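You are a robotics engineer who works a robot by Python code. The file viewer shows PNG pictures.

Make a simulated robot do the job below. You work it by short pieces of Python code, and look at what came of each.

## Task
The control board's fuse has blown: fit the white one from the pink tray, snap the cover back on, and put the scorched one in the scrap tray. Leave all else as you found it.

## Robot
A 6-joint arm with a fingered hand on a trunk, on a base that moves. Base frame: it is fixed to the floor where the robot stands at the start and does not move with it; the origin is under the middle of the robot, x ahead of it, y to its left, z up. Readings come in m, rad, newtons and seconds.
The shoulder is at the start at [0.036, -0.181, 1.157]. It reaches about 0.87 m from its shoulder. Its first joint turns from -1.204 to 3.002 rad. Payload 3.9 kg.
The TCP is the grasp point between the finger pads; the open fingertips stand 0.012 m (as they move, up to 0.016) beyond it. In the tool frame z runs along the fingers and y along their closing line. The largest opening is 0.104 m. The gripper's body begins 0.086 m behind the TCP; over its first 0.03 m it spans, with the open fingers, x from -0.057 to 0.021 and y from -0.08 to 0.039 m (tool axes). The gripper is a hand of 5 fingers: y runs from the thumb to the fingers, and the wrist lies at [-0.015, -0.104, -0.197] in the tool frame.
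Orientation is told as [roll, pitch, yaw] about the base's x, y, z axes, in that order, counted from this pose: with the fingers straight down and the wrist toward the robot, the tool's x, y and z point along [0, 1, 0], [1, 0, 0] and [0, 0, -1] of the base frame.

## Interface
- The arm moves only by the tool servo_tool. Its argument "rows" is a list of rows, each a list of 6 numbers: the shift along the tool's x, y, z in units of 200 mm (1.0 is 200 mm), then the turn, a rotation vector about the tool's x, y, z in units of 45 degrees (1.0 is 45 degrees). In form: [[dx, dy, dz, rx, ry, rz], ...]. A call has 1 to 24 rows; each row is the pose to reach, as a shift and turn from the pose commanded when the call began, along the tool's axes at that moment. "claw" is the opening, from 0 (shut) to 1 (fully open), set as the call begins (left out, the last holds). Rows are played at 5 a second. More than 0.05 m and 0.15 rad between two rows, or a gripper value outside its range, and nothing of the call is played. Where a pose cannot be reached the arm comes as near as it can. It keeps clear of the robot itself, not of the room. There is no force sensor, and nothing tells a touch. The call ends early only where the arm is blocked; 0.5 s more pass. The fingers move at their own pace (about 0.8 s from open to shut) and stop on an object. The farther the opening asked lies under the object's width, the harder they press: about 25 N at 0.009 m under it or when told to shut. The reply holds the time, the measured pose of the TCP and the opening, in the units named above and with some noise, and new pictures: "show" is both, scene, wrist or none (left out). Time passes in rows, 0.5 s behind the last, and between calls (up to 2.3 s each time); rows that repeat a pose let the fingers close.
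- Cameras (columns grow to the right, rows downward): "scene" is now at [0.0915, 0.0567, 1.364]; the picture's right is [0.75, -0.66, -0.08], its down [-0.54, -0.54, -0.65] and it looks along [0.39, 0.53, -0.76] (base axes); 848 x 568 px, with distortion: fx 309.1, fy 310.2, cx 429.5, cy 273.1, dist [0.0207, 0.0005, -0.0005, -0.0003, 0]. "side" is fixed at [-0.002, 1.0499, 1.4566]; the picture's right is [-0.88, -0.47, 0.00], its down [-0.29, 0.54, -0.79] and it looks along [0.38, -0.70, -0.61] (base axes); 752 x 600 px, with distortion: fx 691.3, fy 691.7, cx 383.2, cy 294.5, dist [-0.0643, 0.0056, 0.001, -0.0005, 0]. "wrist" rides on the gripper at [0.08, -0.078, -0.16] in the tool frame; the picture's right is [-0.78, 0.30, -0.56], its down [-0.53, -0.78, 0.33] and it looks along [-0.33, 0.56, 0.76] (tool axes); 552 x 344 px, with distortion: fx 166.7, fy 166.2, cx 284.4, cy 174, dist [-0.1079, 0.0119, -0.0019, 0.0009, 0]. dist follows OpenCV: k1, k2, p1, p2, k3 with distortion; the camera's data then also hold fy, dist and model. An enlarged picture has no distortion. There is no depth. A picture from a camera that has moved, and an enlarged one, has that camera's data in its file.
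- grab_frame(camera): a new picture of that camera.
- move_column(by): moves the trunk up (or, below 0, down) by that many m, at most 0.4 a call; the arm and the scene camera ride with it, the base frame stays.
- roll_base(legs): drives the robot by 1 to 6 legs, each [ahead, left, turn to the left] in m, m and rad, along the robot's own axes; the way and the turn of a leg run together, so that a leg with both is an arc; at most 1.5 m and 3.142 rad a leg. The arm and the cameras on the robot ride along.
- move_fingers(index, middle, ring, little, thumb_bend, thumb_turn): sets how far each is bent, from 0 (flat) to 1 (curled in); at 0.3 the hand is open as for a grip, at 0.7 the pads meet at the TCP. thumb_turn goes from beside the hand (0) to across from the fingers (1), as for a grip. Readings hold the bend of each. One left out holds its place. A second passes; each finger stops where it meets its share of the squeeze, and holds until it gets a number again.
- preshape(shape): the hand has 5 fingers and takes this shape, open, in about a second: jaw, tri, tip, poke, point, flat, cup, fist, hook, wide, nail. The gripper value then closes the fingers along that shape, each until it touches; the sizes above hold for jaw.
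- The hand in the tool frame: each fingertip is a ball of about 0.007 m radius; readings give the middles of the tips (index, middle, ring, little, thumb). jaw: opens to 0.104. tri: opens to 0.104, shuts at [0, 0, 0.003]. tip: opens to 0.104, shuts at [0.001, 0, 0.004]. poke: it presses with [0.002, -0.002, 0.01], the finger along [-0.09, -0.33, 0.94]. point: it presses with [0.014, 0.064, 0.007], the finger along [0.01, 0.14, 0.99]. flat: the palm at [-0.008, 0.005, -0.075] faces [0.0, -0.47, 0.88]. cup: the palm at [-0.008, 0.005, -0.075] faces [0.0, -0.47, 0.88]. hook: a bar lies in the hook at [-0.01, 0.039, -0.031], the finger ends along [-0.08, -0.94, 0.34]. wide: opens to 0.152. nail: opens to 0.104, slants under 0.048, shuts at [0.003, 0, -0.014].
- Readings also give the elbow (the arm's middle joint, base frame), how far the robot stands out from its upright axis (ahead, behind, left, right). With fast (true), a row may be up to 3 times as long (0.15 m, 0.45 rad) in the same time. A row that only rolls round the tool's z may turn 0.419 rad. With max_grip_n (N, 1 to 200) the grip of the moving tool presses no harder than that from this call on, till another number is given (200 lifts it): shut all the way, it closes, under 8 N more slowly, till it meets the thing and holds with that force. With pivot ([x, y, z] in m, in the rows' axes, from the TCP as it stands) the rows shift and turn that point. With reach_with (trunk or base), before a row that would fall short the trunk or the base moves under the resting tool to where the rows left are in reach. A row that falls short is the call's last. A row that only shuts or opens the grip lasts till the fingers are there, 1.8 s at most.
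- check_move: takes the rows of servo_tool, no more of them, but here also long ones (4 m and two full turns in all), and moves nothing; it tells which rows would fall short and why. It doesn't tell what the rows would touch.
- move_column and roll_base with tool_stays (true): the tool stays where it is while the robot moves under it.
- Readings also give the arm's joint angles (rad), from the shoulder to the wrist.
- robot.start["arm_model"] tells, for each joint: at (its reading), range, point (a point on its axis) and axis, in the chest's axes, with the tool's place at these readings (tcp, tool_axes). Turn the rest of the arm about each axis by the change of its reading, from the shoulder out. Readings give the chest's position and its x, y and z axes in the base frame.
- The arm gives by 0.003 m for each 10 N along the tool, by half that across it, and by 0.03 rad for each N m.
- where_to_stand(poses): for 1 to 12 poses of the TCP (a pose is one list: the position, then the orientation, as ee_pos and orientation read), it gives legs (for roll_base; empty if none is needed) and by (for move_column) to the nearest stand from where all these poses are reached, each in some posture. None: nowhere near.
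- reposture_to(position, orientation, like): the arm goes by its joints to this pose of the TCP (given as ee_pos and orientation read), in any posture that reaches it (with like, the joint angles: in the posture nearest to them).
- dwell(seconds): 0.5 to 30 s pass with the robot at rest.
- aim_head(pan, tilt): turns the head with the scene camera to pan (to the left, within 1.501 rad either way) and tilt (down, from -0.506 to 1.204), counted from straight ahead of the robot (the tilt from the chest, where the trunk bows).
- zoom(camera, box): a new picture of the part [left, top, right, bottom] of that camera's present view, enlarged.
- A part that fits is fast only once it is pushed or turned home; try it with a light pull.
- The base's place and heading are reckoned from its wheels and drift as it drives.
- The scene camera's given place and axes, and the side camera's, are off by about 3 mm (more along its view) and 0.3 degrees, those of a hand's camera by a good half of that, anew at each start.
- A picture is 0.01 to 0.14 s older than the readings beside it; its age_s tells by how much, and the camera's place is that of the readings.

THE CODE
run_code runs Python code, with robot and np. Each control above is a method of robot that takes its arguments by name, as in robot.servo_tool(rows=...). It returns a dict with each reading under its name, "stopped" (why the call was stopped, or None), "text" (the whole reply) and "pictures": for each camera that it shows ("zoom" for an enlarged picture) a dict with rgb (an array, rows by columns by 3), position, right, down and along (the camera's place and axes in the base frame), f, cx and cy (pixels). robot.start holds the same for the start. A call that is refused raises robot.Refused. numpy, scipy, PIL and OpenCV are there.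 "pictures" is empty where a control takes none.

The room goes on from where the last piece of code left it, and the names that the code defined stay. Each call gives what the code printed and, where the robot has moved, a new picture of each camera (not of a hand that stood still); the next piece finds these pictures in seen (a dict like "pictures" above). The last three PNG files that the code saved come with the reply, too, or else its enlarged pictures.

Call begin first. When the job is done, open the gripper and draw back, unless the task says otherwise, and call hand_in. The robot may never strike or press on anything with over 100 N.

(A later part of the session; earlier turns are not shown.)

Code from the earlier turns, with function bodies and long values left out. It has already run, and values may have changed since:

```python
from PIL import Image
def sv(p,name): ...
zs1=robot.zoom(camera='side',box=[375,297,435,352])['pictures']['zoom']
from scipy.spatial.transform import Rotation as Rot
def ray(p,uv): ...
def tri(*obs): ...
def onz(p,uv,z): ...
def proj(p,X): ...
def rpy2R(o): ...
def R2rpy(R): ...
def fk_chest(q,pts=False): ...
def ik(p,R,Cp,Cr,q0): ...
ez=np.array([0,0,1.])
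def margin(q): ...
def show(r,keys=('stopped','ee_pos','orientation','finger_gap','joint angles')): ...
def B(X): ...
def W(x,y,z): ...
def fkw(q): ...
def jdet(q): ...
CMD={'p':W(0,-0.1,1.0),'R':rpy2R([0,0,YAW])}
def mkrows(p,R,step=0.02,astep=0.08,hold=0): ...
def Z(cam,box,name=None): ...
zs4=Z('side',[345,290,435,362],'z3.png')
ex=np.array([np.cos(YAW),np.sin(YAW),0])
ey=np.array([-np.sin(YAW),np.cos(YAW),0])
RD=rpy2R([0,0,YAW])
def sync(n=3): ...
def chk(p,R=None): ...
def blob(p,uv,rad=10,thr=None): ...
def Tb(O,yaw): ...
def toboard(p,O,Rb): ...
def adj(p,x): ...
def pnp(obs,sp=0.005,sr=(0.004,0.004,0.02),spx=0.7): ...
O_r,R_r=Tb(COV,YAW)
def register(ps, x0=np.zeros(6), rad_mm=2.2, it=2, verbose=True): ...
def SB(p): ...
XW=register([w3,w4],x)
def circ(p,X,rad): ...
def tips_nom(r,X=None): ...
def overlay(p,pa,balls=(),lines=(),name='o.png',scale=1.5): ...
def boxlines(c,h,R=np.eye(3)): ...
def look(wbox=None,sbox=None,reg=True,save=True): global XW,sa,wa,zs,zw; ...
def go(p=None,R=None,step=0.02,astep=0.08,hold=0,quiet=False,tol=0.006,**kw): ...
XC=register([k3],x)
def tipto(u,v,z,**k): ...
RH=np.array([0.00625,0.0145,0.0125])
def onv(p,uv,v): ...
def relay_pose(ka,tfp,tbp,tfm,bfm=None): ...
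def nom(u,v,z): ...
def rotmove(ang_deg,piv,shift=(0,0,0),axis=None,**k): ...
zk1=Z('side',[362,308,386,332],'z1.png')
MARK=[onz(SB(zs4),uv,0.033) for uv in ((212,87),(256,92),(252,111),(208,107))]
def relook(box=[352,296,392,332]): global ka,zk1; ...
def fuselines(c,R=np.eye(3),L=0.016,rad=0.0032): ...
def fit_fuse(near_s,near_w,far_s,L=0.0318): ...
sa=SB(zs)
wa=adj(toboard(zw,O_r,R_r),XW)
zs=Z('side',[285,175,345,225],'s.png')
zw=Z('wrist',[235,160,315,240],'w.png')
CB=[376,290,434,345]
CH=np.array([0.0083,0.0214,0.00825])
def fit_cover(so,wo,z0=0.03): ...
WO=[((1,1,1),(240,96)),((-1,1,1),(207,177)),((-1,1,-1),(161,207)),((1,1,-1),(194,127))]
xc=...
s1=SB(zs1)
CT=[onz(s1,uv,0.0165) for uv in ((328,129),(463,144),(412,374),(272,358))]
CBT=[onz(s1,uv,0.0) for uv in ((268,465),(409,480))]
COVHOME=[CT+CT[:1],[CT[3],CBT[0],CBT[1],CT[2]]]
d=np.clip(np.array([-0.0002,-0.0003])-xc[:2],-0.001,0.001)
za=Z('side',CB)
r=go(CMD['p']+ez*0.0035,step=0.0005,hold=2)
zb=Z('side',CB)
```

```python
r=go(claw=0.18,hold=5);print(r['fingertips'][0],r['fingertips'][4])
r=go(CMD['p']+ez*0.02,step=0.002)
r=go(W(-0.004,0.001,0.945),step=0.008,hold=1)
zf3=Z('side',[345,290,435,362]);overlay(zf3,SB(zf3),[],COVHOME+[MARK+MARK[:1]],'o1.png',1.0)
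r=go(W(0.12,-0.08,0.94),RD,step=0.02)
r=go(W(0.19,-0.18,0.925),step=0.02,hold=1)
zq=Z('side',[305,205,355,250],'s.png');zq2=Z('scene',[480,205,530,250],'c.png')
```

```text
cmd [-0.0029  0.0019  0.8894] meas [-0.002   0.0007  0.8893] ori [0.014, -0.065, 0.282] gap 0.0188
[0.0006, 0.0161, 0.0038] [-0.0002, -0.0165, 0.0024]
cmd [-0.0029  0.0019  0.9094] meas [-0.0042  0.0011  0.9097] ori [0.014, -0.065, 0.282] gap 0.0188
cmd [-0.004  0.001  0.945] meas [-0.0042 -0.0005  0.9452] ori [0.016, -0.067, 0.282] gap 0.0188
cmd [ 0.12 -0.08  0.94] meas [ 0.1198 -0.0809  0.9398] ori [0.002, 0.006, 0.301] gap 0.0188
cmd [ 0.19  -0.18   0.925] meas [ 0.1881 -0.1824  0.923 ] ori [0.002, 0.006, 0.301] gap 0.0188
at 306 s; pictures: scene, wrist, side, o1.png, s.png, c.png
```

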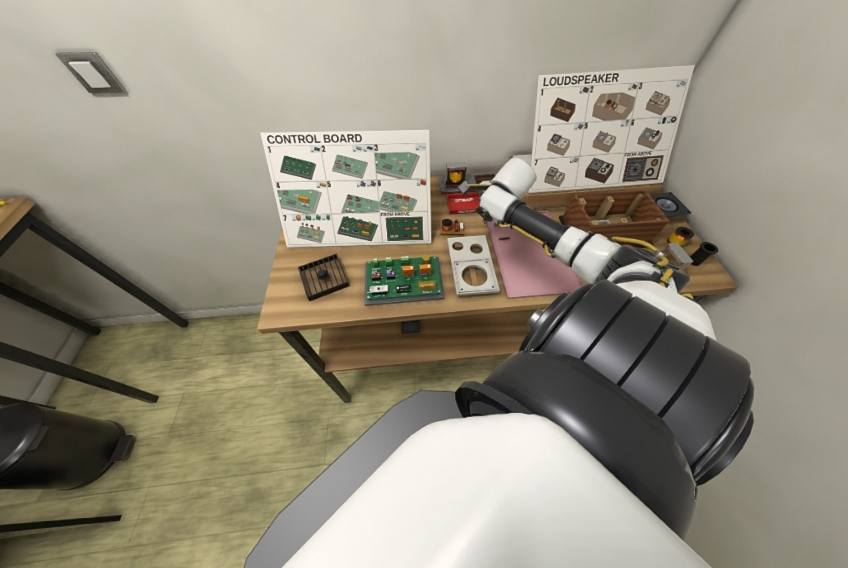

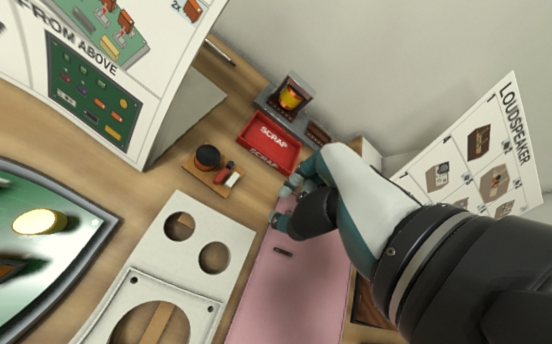

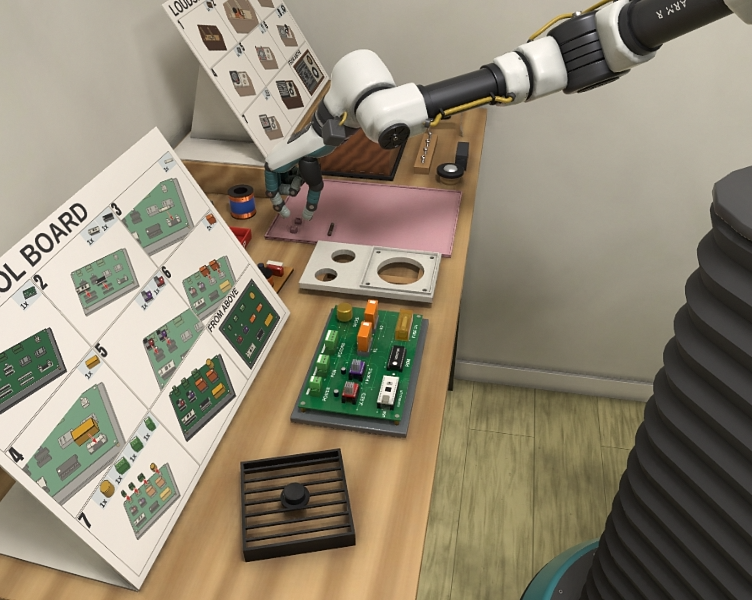

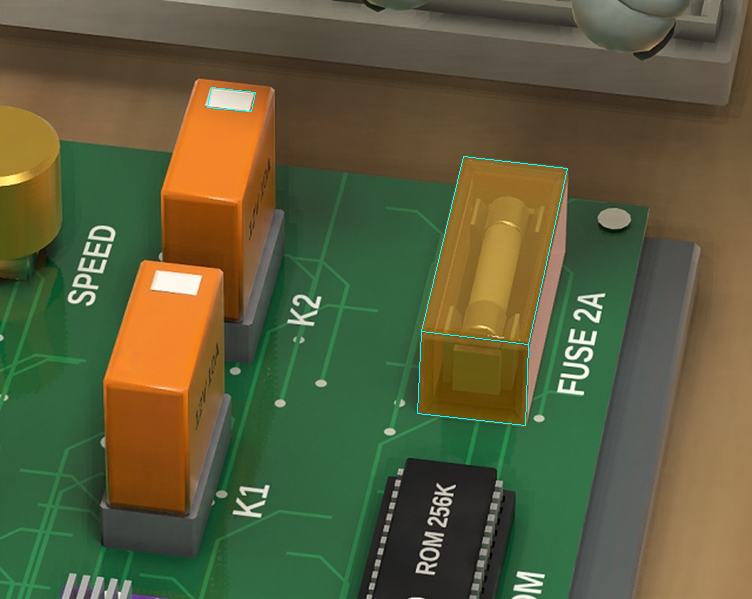

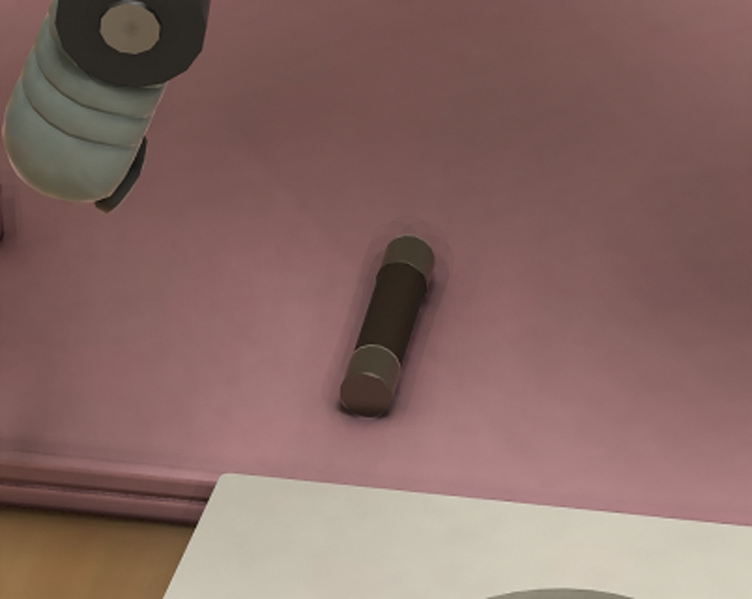

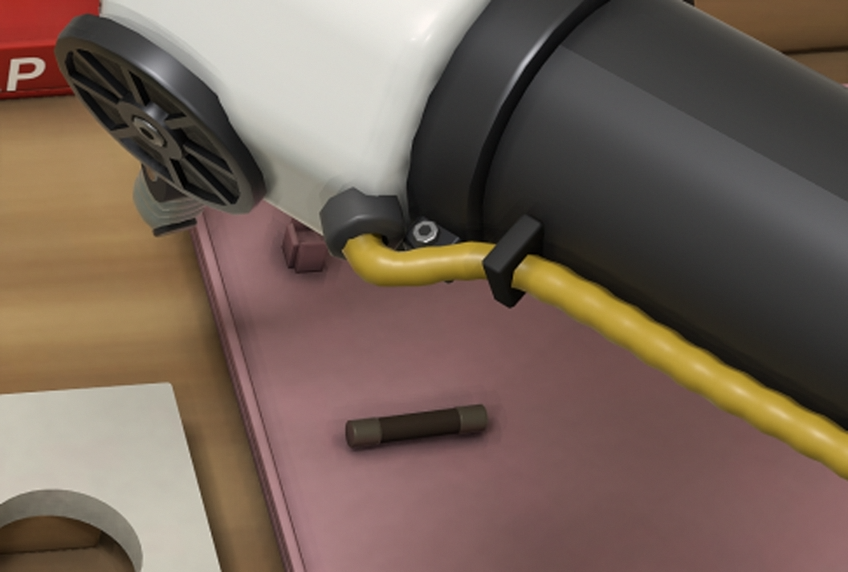

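```python
zk_after=zk1
zk_now=Z('side',[352,296,392,332]);overlay(zk_now,SB(zk_now),[],boxlines([0.043,0,0.0205],RH)+[MARK+MARK[:1]],'o1.png',1.0)
zs4n=Z('side',[345,290,435,362])
def crop(p,b,s): return np.asarray(Image.fromarray(np.asarray(p['rgb']).astype(np.uint8)).crop(b).resize(((b[2]-b[0])*s,(b[3]-b[1])*s),Image.BICUBIC))
Image.fromarray(np.hstack([crop(zs4,(140,65,310,375),3),crop(zs4n,(140,65,310,375),3)])).save('cmp.png')
zk4=Z('scene',[408,256,440,282],'c.png')
```

```text
at 306 s; pictures: o1.png, cmp.png, c.png
```

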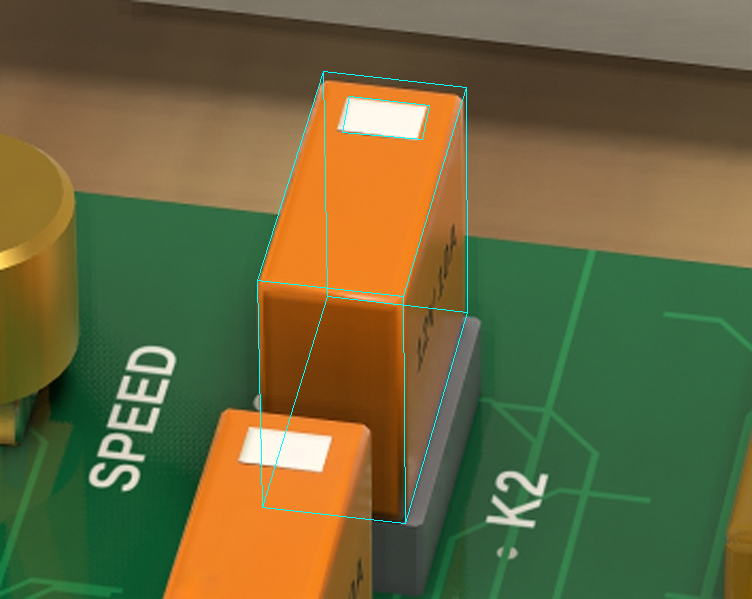

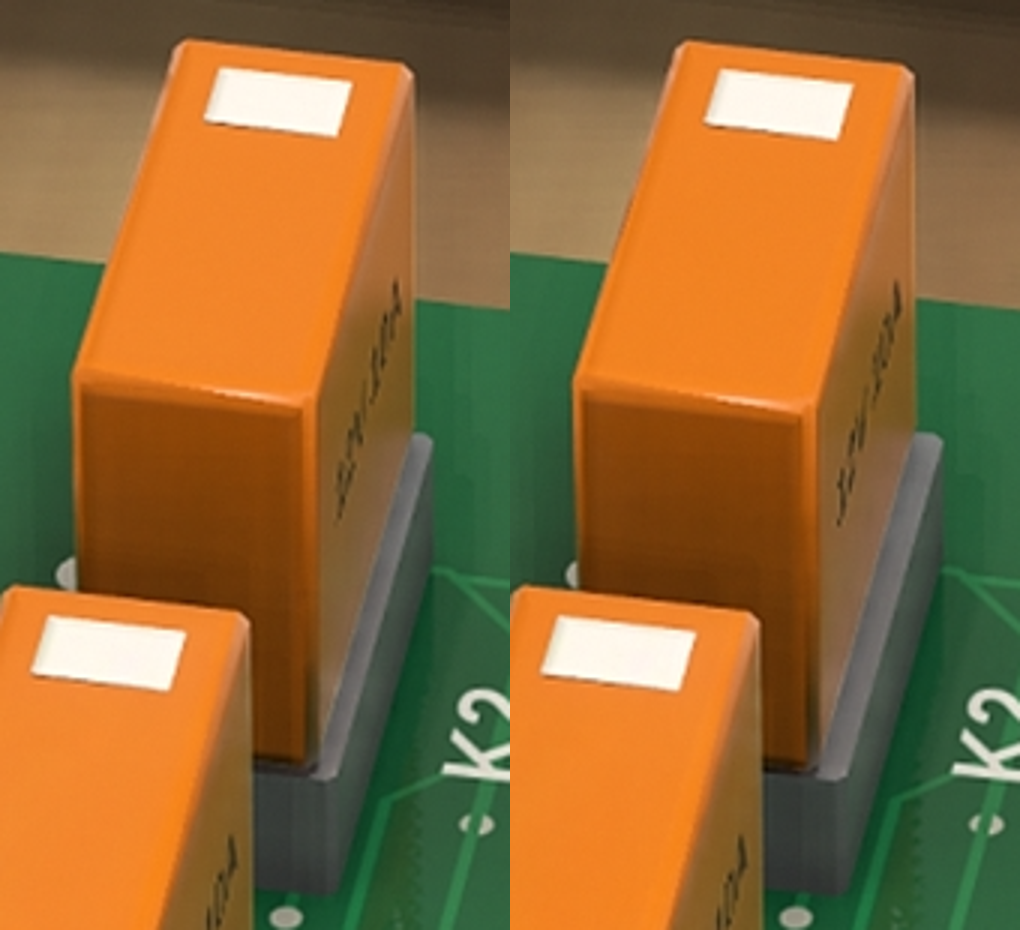

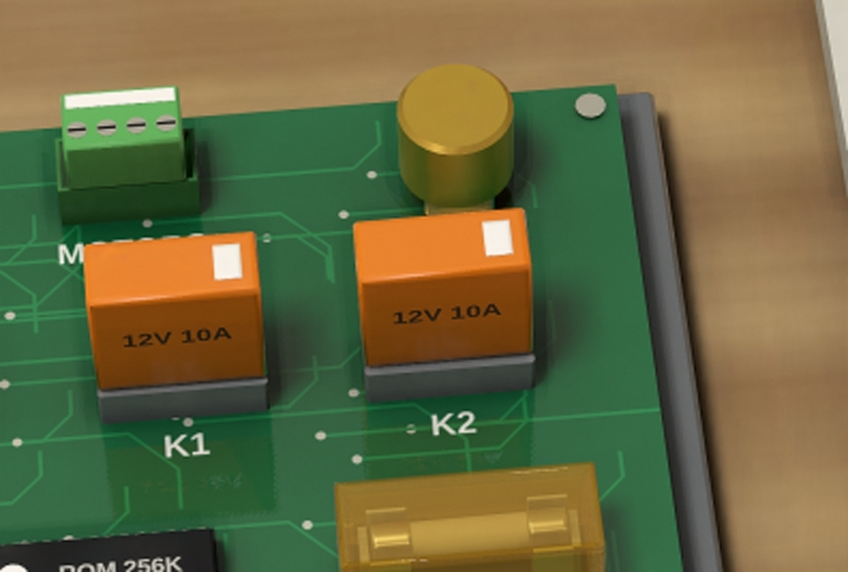

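```python
sq=SB(zq);pa=onz(sq,(366,394),-0.0142);pb=onz(sq,(409,257),-0.0142);print(pa,pb,np.linalg.norm(pa-pb))
OC=(pa+pb)/2;oy=np.arctan2(-(pa-pb)[0],(pa-pb)[1]);print(OC,np.degrees(oy))
r=robot.preshape(shape='nail')
r=go(claw=0.16,max_grip_n=5,hold=12);print(r['fingertips'],r['bend'])
RN=Rot.from_rotvec(ez*(oy-0.005)).as_matrix()@RD
r=go(W(0.17,-0.235,0.895),RN,step=0.01)
r=go(W(OC[0]-0.003,OC[1]-0.003,0.868),step=0.005,hold=3);print(r['fingertips'][0],r['fingertips'][4],r['joint angles'])
NB=[295,190,365,248]
zs=Z('side',NB,'s.png');zw=Z('wrist',[235,160,315,240],'w.png');sa=SB(zs);wa=adj(toboard(zw,O_r,R_r),XW)
```

```text
[ 0.1559 -0.2272 -0.0142] [ 0.1581 -0.2586 -0.0142] 0.031493721122608336
[ 0.157  -0.2429 -0.0142] 3.9971198964212973
cmd [ 0.19  -0.18   0.925] meas [ 0.1879 -0.1822  0.9226] ori [0.002, 0.006, 0.301] gap 0.0174
[[0.0029, 0.0165, -0.015], [-0.009, -0.0043, -0.0469], [-0.025, -0.0077, -0.0546], [-0.0378, -0.0084, -0.0622], [0.0014, -0.0159, -0.0146]] [0.73, 0.93, 0.95, 0.96, 0.5, 1.0]
cmd [ 0.17  -0.235  0.895] meas [ 0.1715 -0.235   0.8939] ori [0.005, 0.005, 0.361] gap 0.0174
cmd [ 0.154  -0.2459  0.868 ] meas [ 0.1535 -0.2476  0.8677] ori [0.005, 0.005, 0.361] gap 0.0174
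[0.0029, 0.0165, -0.015] [0.0014, -0.0159, -0.0146] [-0.363, 1.061, 0.0, 1.433, 0.628, -0.606, 0.784]
at 315 s; pictures: scene, wrist, side, s.png, w.png
```

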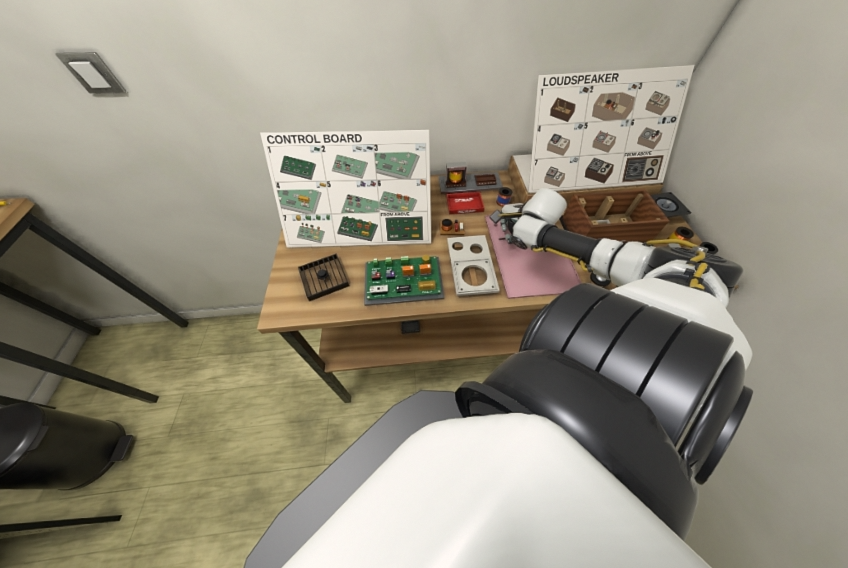

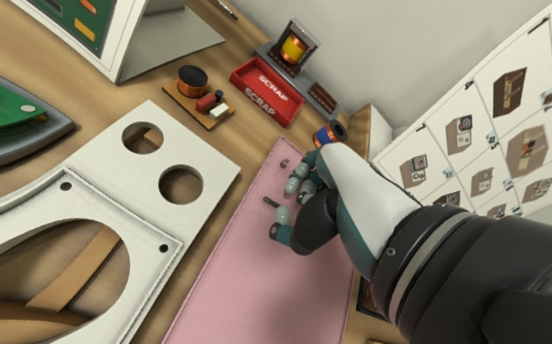

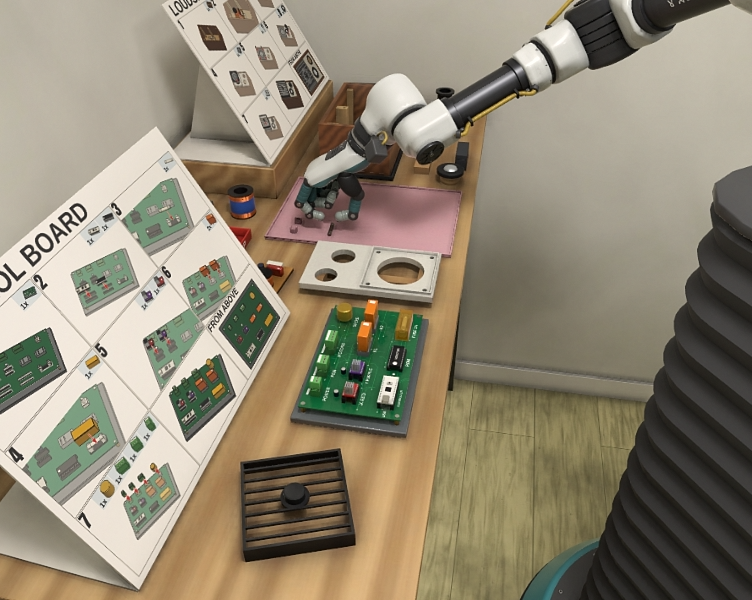

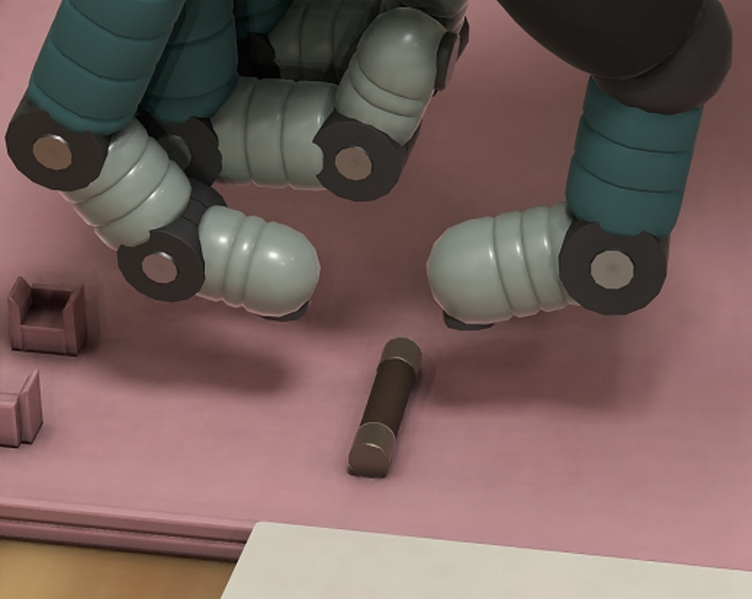

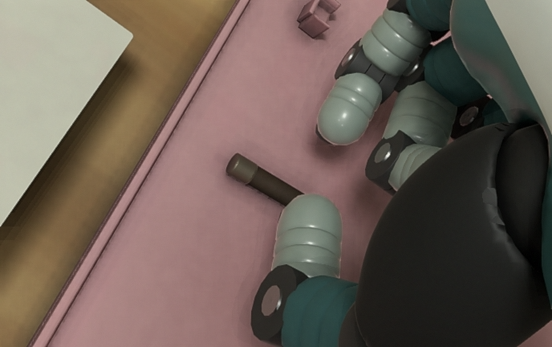

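```python
Ti,e=tri((wa,(342,121)),(sa,(277,273)));print('index',Ti,e)
Tt,e=tri((wa,(311,224)),(sa,(477,268)));print('thumb',Tt,e)
En,e=tri((wa,(233,164)),(sa,(369,459)));print('near end',En,e)
Ef=onz(sa,(402,356),En[2]);Fc=(En+Ef)/2;print(Ef,np.linalg.norm(En-Ef),'tips rel',(Ti+Tt)/2-Fc,'pinch yaw',np.degrees(np.arctan2((Ti-Tt)[1],(Ti-Tt)[0])))
```

```text
index [ 0.1729 -0.2428  0.0083] [0.0005 0.0005]
thumb [ 0.1409 -0.2438  0.012 ] [0.0007 0.0007]
near end [ 0.1553 -0.2277 -0.0146] [0.0008 0.0008]
[ 0.1582 -0.2588 -0.0146] 0.03120140186532746 tips rel [ 0.0001 -0.0001  0.0248] pinch yaw 1.8964434267911372
at 315 s; pictures: none, as the robot has not moved
```

```python
r=go(CMD['p']-ez*0.0155,step=0.003,hold=1)
r=go(CMD['p']-ez*0.0048,step=0.001,hold=2);print(r['fingertips'][0],r['fingertips'][4])
zs=Z('side',NB,'s0.png')
r=go(claw=0.0,max_grip_n=5,hold=7);print(r['fingertips'][0],r['fingertips'][4])
zs=Z('side',NB,'s1.png')
r=go(CMD['p']+ez*0.024,step=0.006,hold=2);print(r['fingertips'][0],r['fingertips'][4])
zs=Z('side',NB,'s2.png')
```

```text
cmd [ 0.154  -0.2459  0.8525] meas [ 0.1546 -0.2459  0.8507] ori [0.006, 0.004, 0.36] gap 0.0174
cmd [ 0.154  -0.2459  0.8477] meas [ 0.1542 -0.2458  0.8478] ori [0.006, 0.003, 0.362] gap 0.0179
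[0.0029, 0.0165, -0.015] [0.0014, -0.0159, -0.0146]
cmd [ 0.154  -0.2459  0.8477] meas [ 0.1542 -0.2463  0.848 ] ori [0.006, 0.003, 0.362] gap 0.0025
[0.0037, 0.0059, -0.0146] [0.0032, -0.011, -0.0157]
cmd [ 0.154  -0.2459  0.8717] meas [ 0.1545 -0.246   0.8701] ori [0.006, 0.003, 0.362] gap 0.0025
[0.0037, 0.0059, -0.0146] [0.0032, -0.011, -0.0157]
at 323 s; pictures: scene, wrist, side, s0.png, s1.png, s2.png
```

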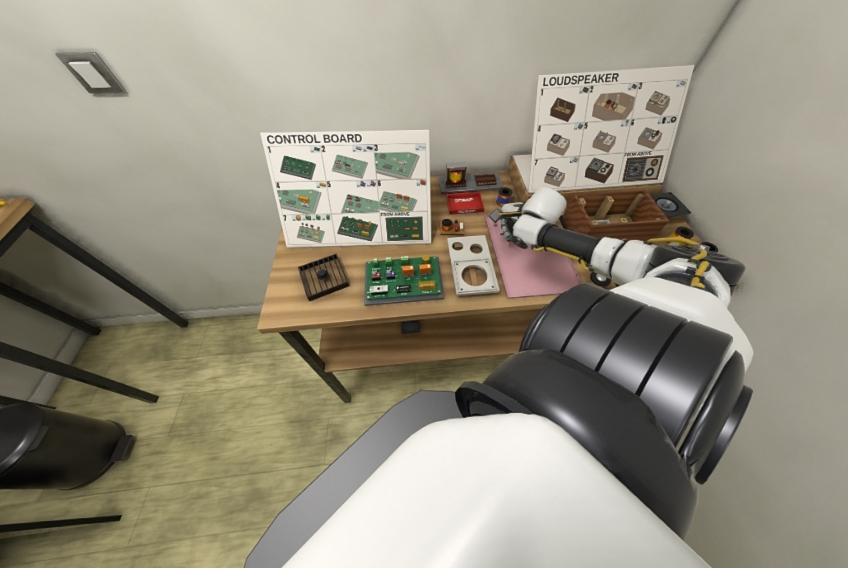

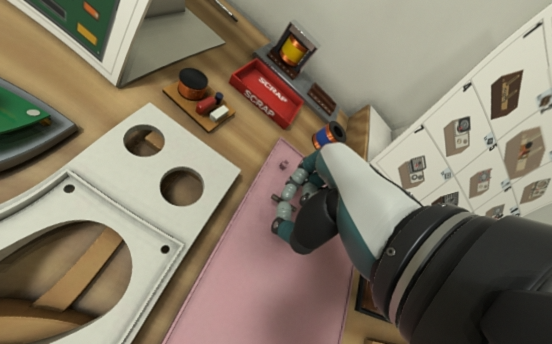

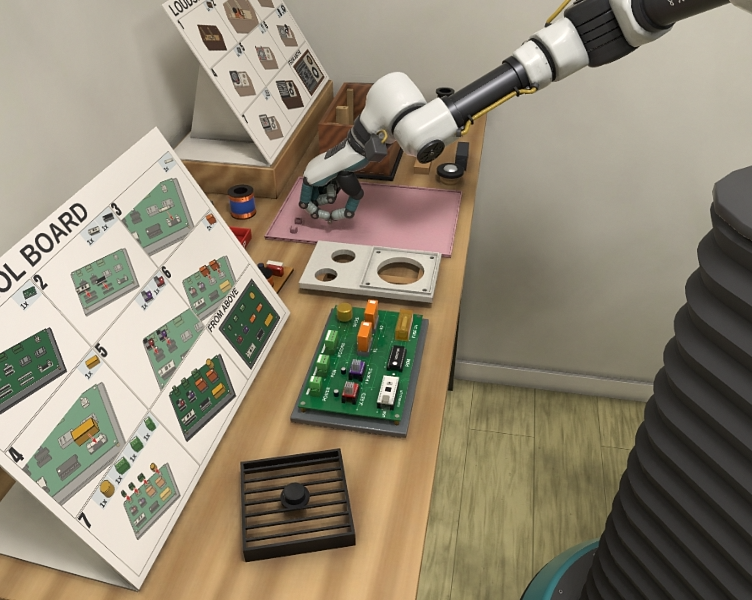

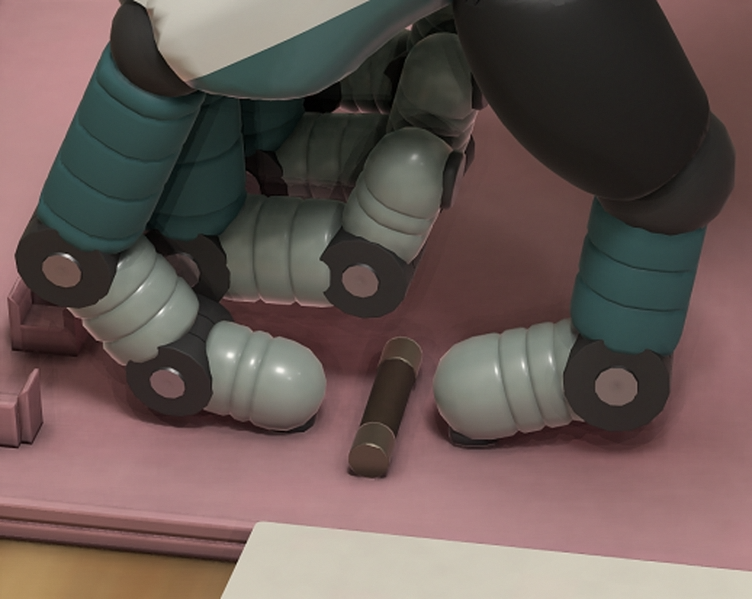

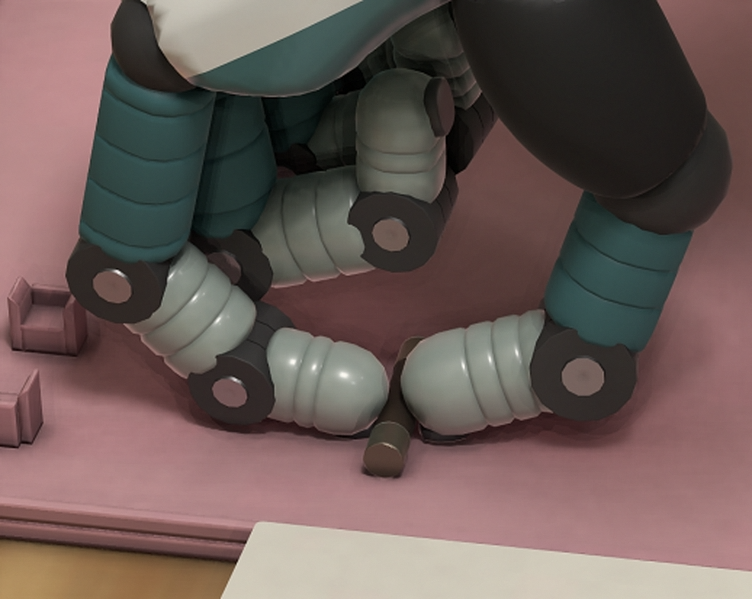

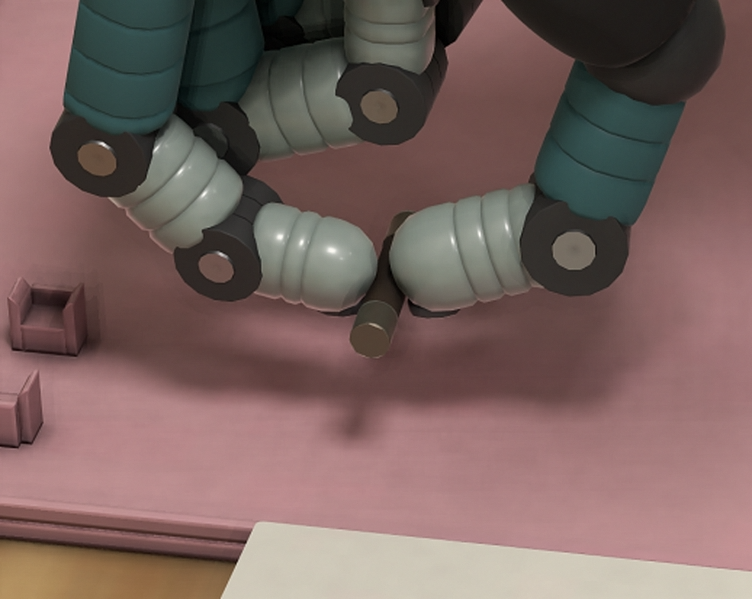

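```python
zw5=Z('wrist',[215,15,345,135],'w.png');zc5=Z('scene',[435,160,525,222],'c.png')
r=go(W(0.18,-0.235,0.90),step=0.008,hold=1);print(r['fingertips'][0],r['fingertips'][4])
```

```text
cmd [ 0.18  -0.235  0.9  ] meas [ 0.1813 -0.235   0.8997] ori [0.006, 0.005, 0.36] gap 0.0017
[0.0037, 0.0059, -0.0146] [0.0033, -0.0104, -0.0152]
at 324 s; pictures: scene, wrist, side, w.png, c.png
```

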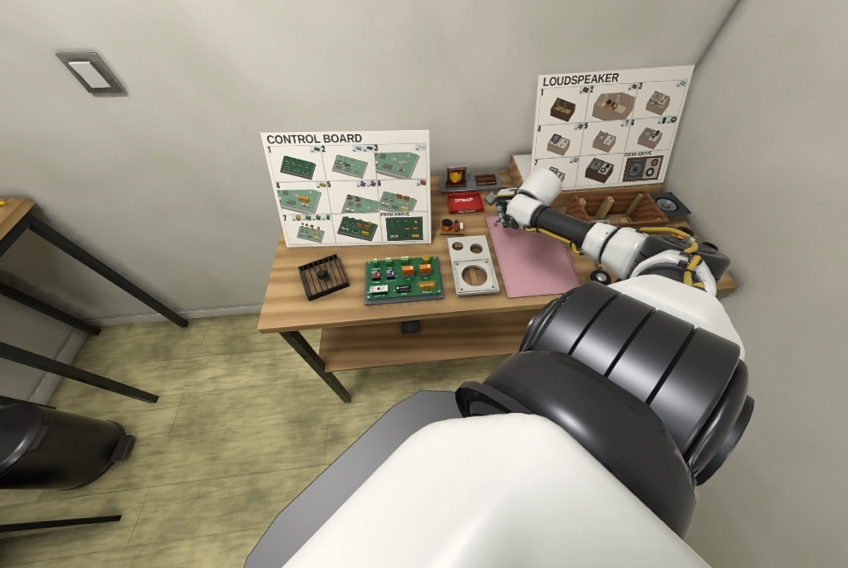

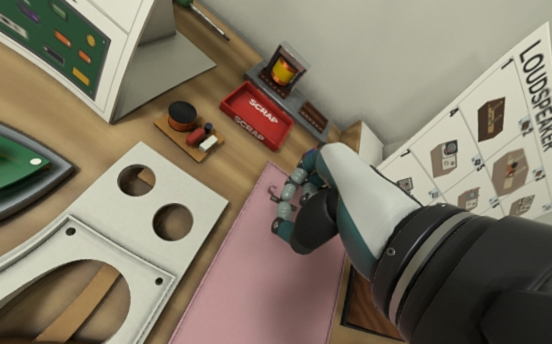

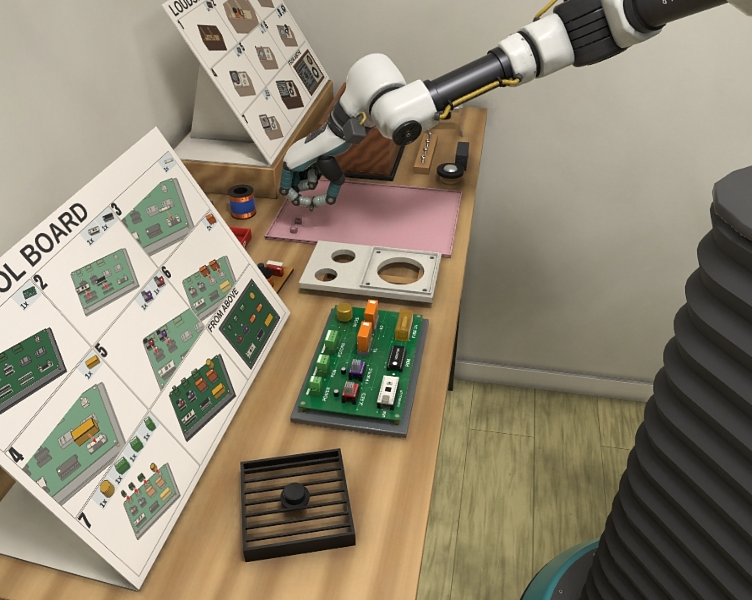

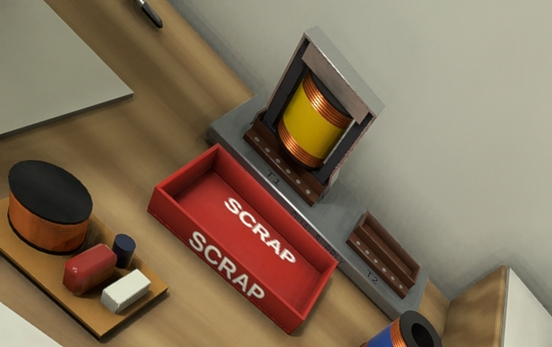

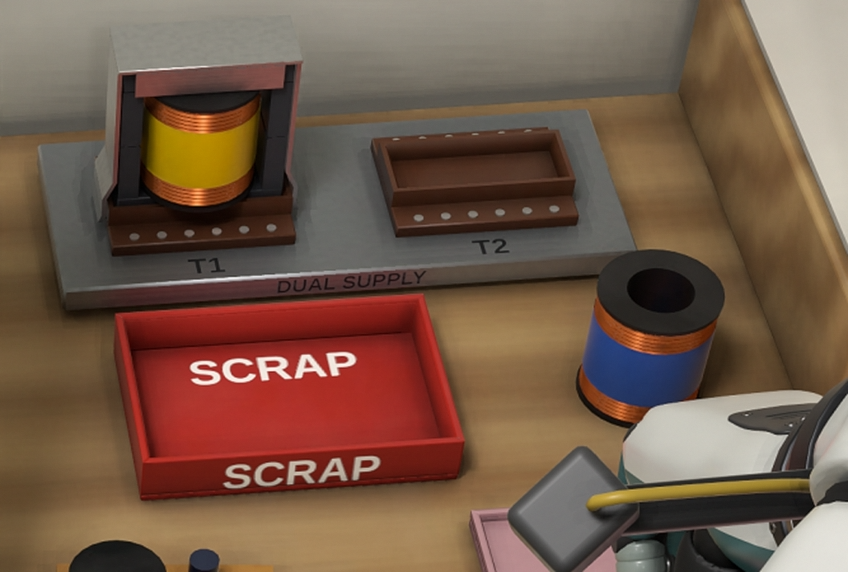

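```python
w5=adj(toboard(zw5,O_r,R_r),XW);c5=adj(toboard(zc5,O_r,R_r),XC)
for n,a_,b_ in (('rim++',(220,143),(114,313)),('rim+-',(339,260),(422,293)),('rim--',(305,322),(465,443)),('rim-+',(155,186),(140,461)),('foot-+',(148,210),(140,499)),('T1 top front -v',(372,112),(302,62)),('coil top',(420,333),(660,292))):
    print(n,*tri((w5,a_),(c5,b_)),onz(w5,a_,-0.002))
print('foot',onz(w5,(148,210),-0.02),onz(w5,(290,335),-0.02))
RS=Rot.from_rotvec(ez*np.radians(22)).as_matrix()@RD
for X in (W(0.29,-0.15,0.90),W(0.315,-0.15,0.90),W(0.315,-0.15,0.872)): print(chk(X,RS))
```

```text
rim++ [ 0.3573 -0.0978 -0.0045] [0.0006 0.0006] [ 0.3539 -0.099  -0.002 ]
rim+- [ 0.3504 -0.2059  0.0003] [0. 0.] [ 0.3544 -0.2064 -0.002 ]
rim-- [ 0.2789 -0.2077 -0.0044] [0.0001 0.0001] [ 0.2761 -0.2072 -0.002 ]
rim-+ [ 0.2807 -0.0965 -0.0044] [0.0003 0.0003] [ 0.2772 -0.0976 -0.002 ]
foot-+ [ 0.2804 -0.0973 -0.021 ] [0.0001 0.0001] [ 0.2588 -0.1049 -0.002 ]
T1 top front -v [ 0.4002 -0.1641  0.0615] [0.0018 0.0018] [ 0.6047 -0.1584 -0.002 ]
coil top [ 0.3189 -0.2775  0.0216] [0.002 0.002] [ 0.3619 -0.2939 -0.002 ]
foot [ 0.2794 -0.0977 -0.02  ] [ 0.2784 -0.207  -0.02  ]
every row is in reach
would fall short: row 4 (row 4: the arm is stretched; short by 0.029 m and 0.052 rad; the last pose is in reach with the trunk moved by -0.2 m; with reach_with the robot looks for a place from which the rows are in reach)
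would fall short: row 4, 5 (row 4: the arm is stretched; short by 0.007 m and 0.017 rad; the last pose is in reach with the trunk moved by -0.1 m; with reach_with the robot looks for a place from which the rows are in reach)
at 324 s; pictures: scene, wrist, side
```

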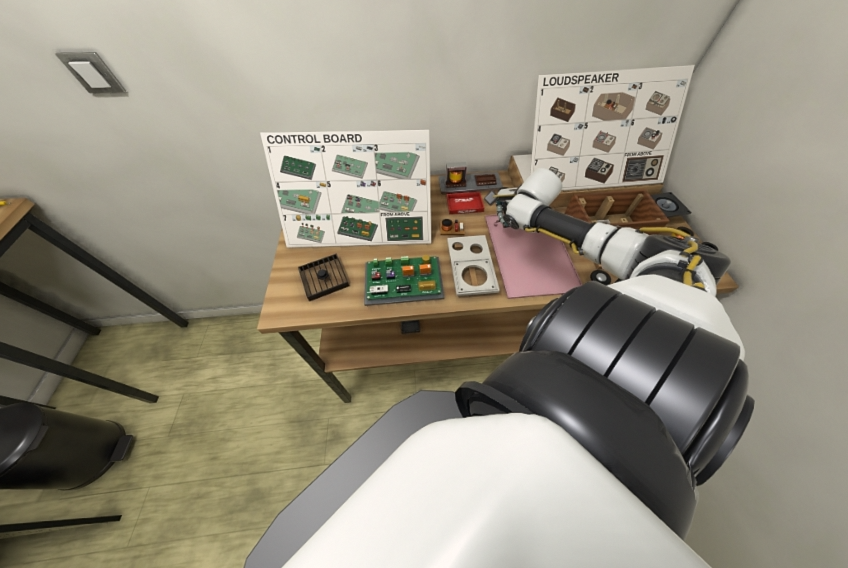

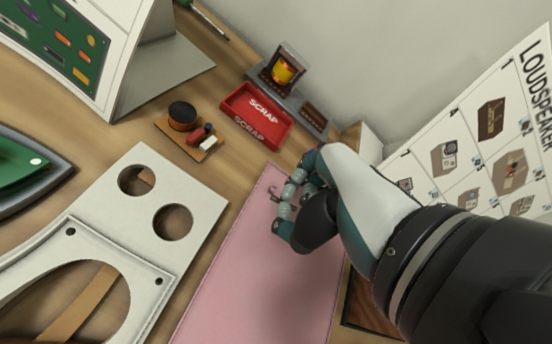

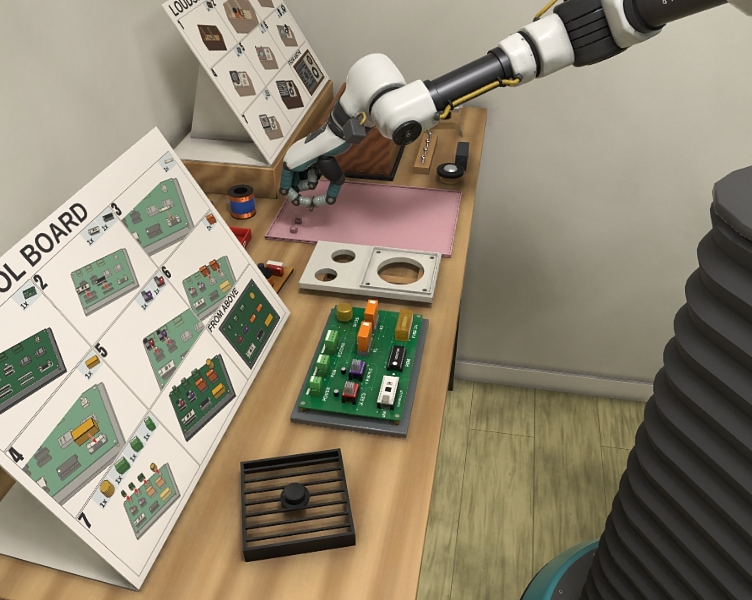

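```python
r=go(W(0.205,-0.18,0.91),RS,step=0.008,astep=0.04,hold=1);print(r['fingertips'][0],r['fingertips'][4])
r=robot.roll_base(legs=[[0.048,-0.036,0.0]]);print(r['stopped'],r['robot x, y, heading'])
r=sync(3);print(B(CMD['p']),r['orientation'],r['fingertips'][0],r['fingertips'][4],r['joint angles'])
print(chk(W(0.314,-0.152,0.90),RS),chk(W(0.314,-0.152,0.866),RS))
zw5=Z('wrist',[200,90,350,240],'w.png')
```

```text
cmd [ 0.205 -0.18   0.91 ] meas [ 0.2059 -0.1801  0.9091] ori [0.009, 0.003, 0.68] gap 0.0017
[0.0037, 0.0059, -0.0146] [0.0033, -0.0104, -0.0152]
None [-0.1414, 0.3498, 0.949]
[ 0.2656 -0.1803  0.9104] [0.01, 0.003, 0.68] [0.0037, 0.0059, -0.0146] [0.0033, -0.0104, -0.0152] [0.016, 0.977, 0.0, 1.339, 0.929, -0.813, 0.103]
every row is in reach every row is in reach
at 330 s; pictures: scene, wrist, side, w.png
```

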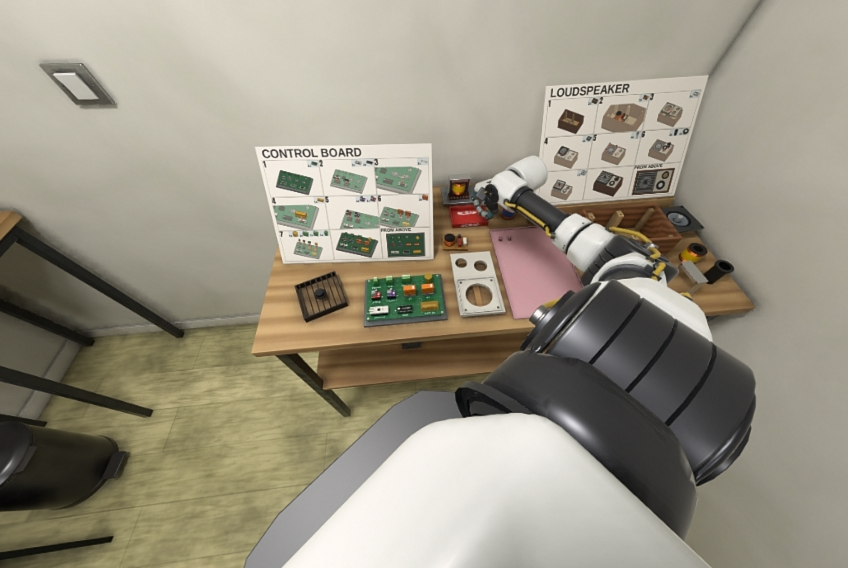

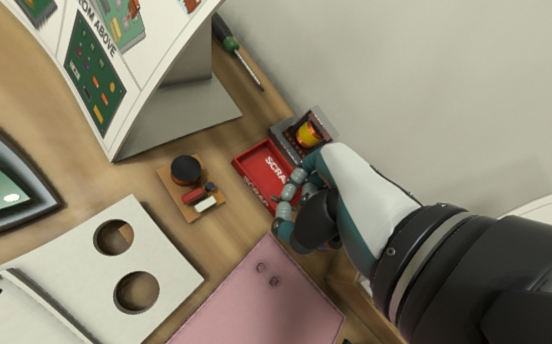

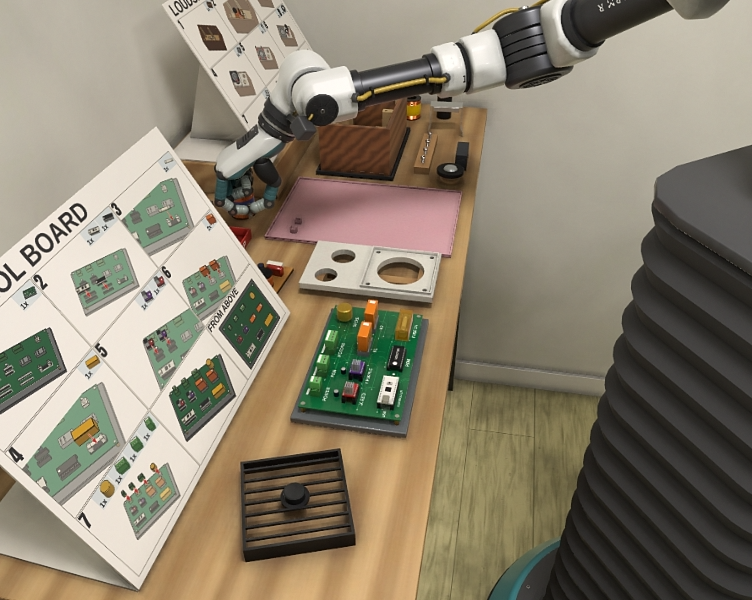

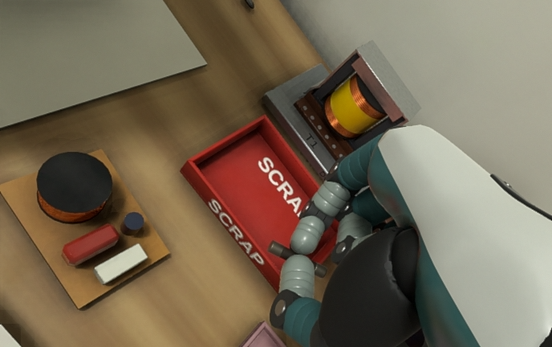

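```python
w5=adj(toboard(zw5,O_r,R_r),XW);print(onz(w5,(266,114),-0.004),onz(w5,(188,161),-0.004),onz(w5,(180,170),-0.02))
r=go(W(0.313,-0.152,0.895),RS,step=0.008,hold=1)
r=go(W(0.313,-0.152,0.869),step=0.004,hold=2);print(r['fingertips'][0],r['fingertips'][4])
zw5=Z('wrist',[220,130,340,250],'w.png');zc5=Z('scene',[435,180,515,240],'c.png');zs=Z('side',[190,170,290,255],'s.png')
```

```text
[ 0.3562 -0.0981 -0.004 ] [ 0.2791 -0.098  -0.004 ] [ 0.2793 -0.0974 -0.02  ]
cmd [ 0.313 -0.152  0.895] meas [ 0.3137 -0.153   0.8944] ori [-0.002, 0.0, 0.681] gap 0.0017
cmd [ 0.313 -0.152  0.869] meas [ 0.3153 -0.1515  0.8677] ori [-0.002, 0.0, 0.681] gap 0.0012
[0.0044, 0.0045, -0.0131] [0.0021, -0.0107, -0.0138]
at 335 s; pictures: scene, wrist, side, w.png, c.png, s.png
```

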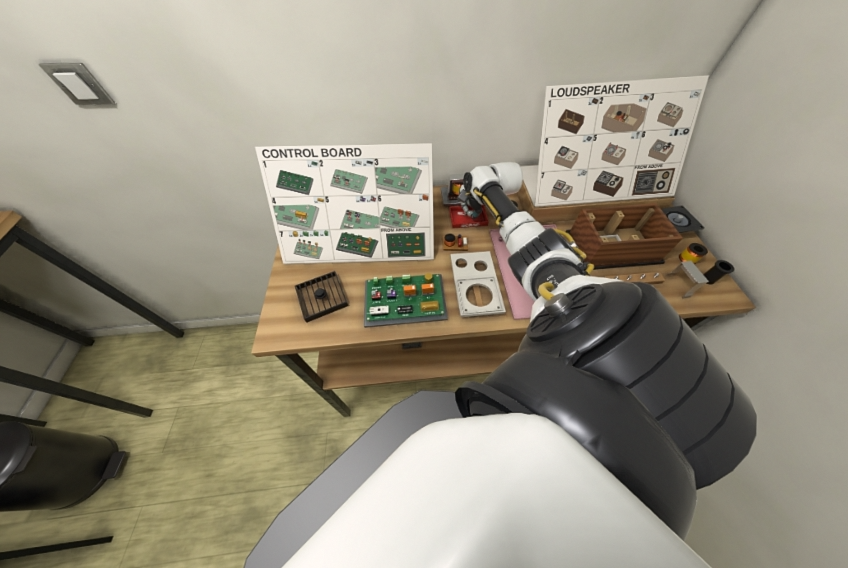

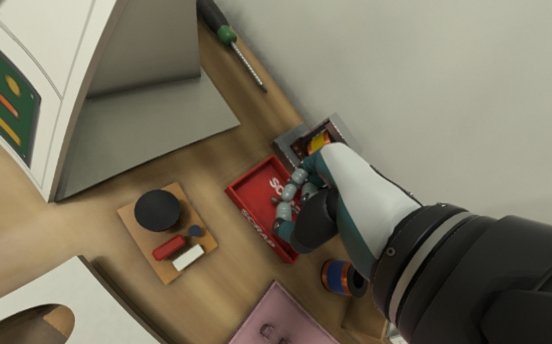

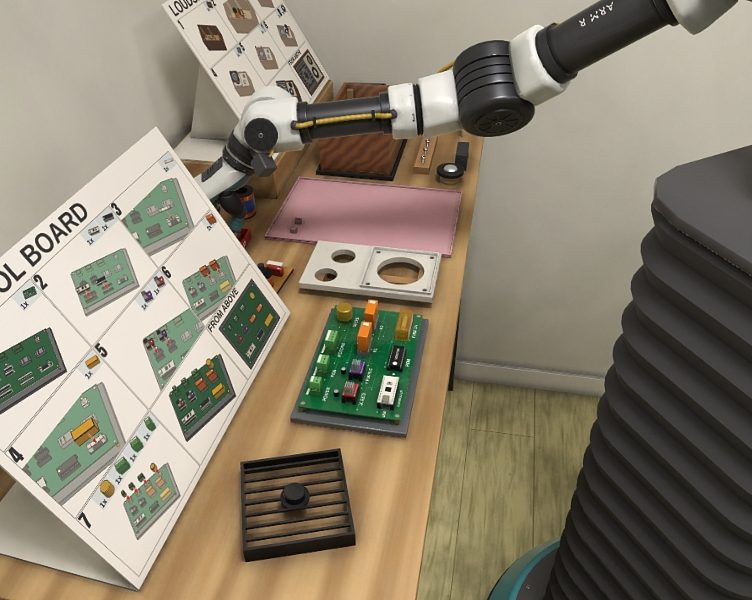

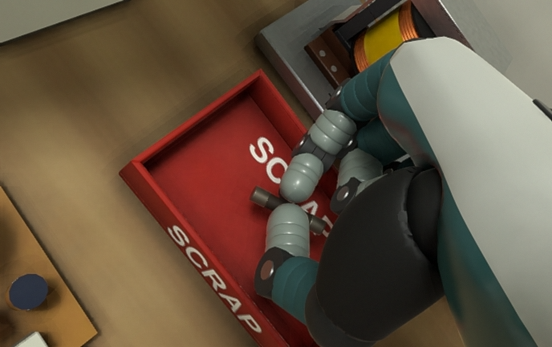

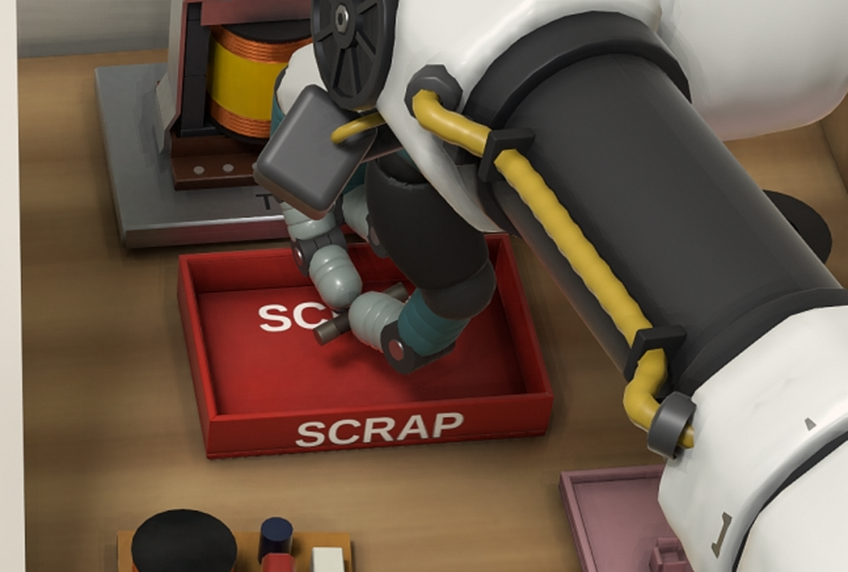

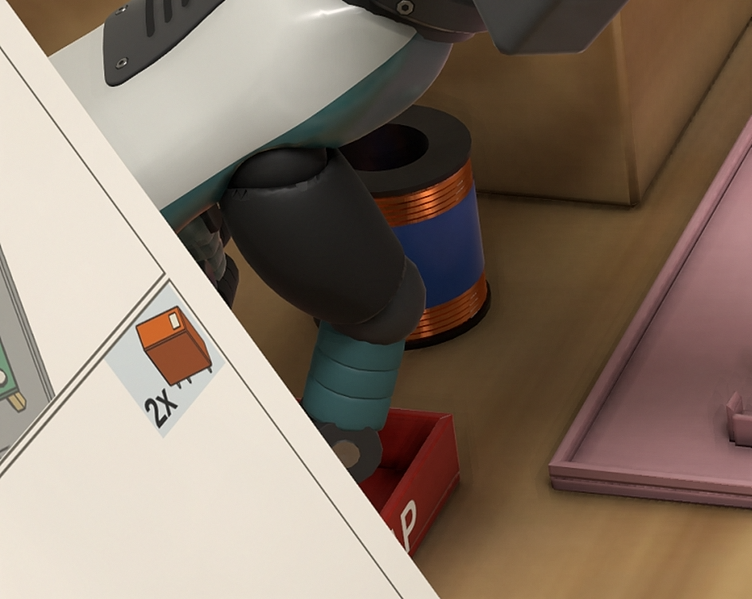

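```python
r=go(W(0.313,-0.152,0.866),step=0.001,hold=2)
r=go(claw=0.12,hold=10);print(r['fingertips'][0],r['fingertips'][4])
r=go(W(0.305,-0.155,0.91),step=0.006)
r=go(W(0.245,-0.17,0.95),step=0.012,hold=2)
zw5=Z('wrist',[200,80,340,210],'w.png');zc5=Z('scene',[435,180,515,240],'c.png')
```

```text
cmd [ 0.313 -0.152  0.866] meas [ 0.3143 -0.1516  0.866 ] ori [-0.002, 0.0, 0.681] gap 0.0015
cmd [ 0.313 -0.152  0.866] meas [ 0.3142 -0.1517  0.866 ] ori [-0.002, 0.0, 0.681] gap 0.0123
[0.0022, 0.0128, -0.0143] [0.0033, -0.015, -0.016]
cmd [ 0.305 -0.155  0.91 ] meas [ 0.3046 -0.1557  0.9086] ori [-0.002, 0.0, 0.681] gap 0.0123
cmd [ 0.245 -0.17   0.95 ] meas [ 0.2439 -0.169   0.9489] ori [-0.002, -0.001, 0.681] gap 0.0123
at 343 s; pictures: scene, wrist, side, w.png, c.png
```

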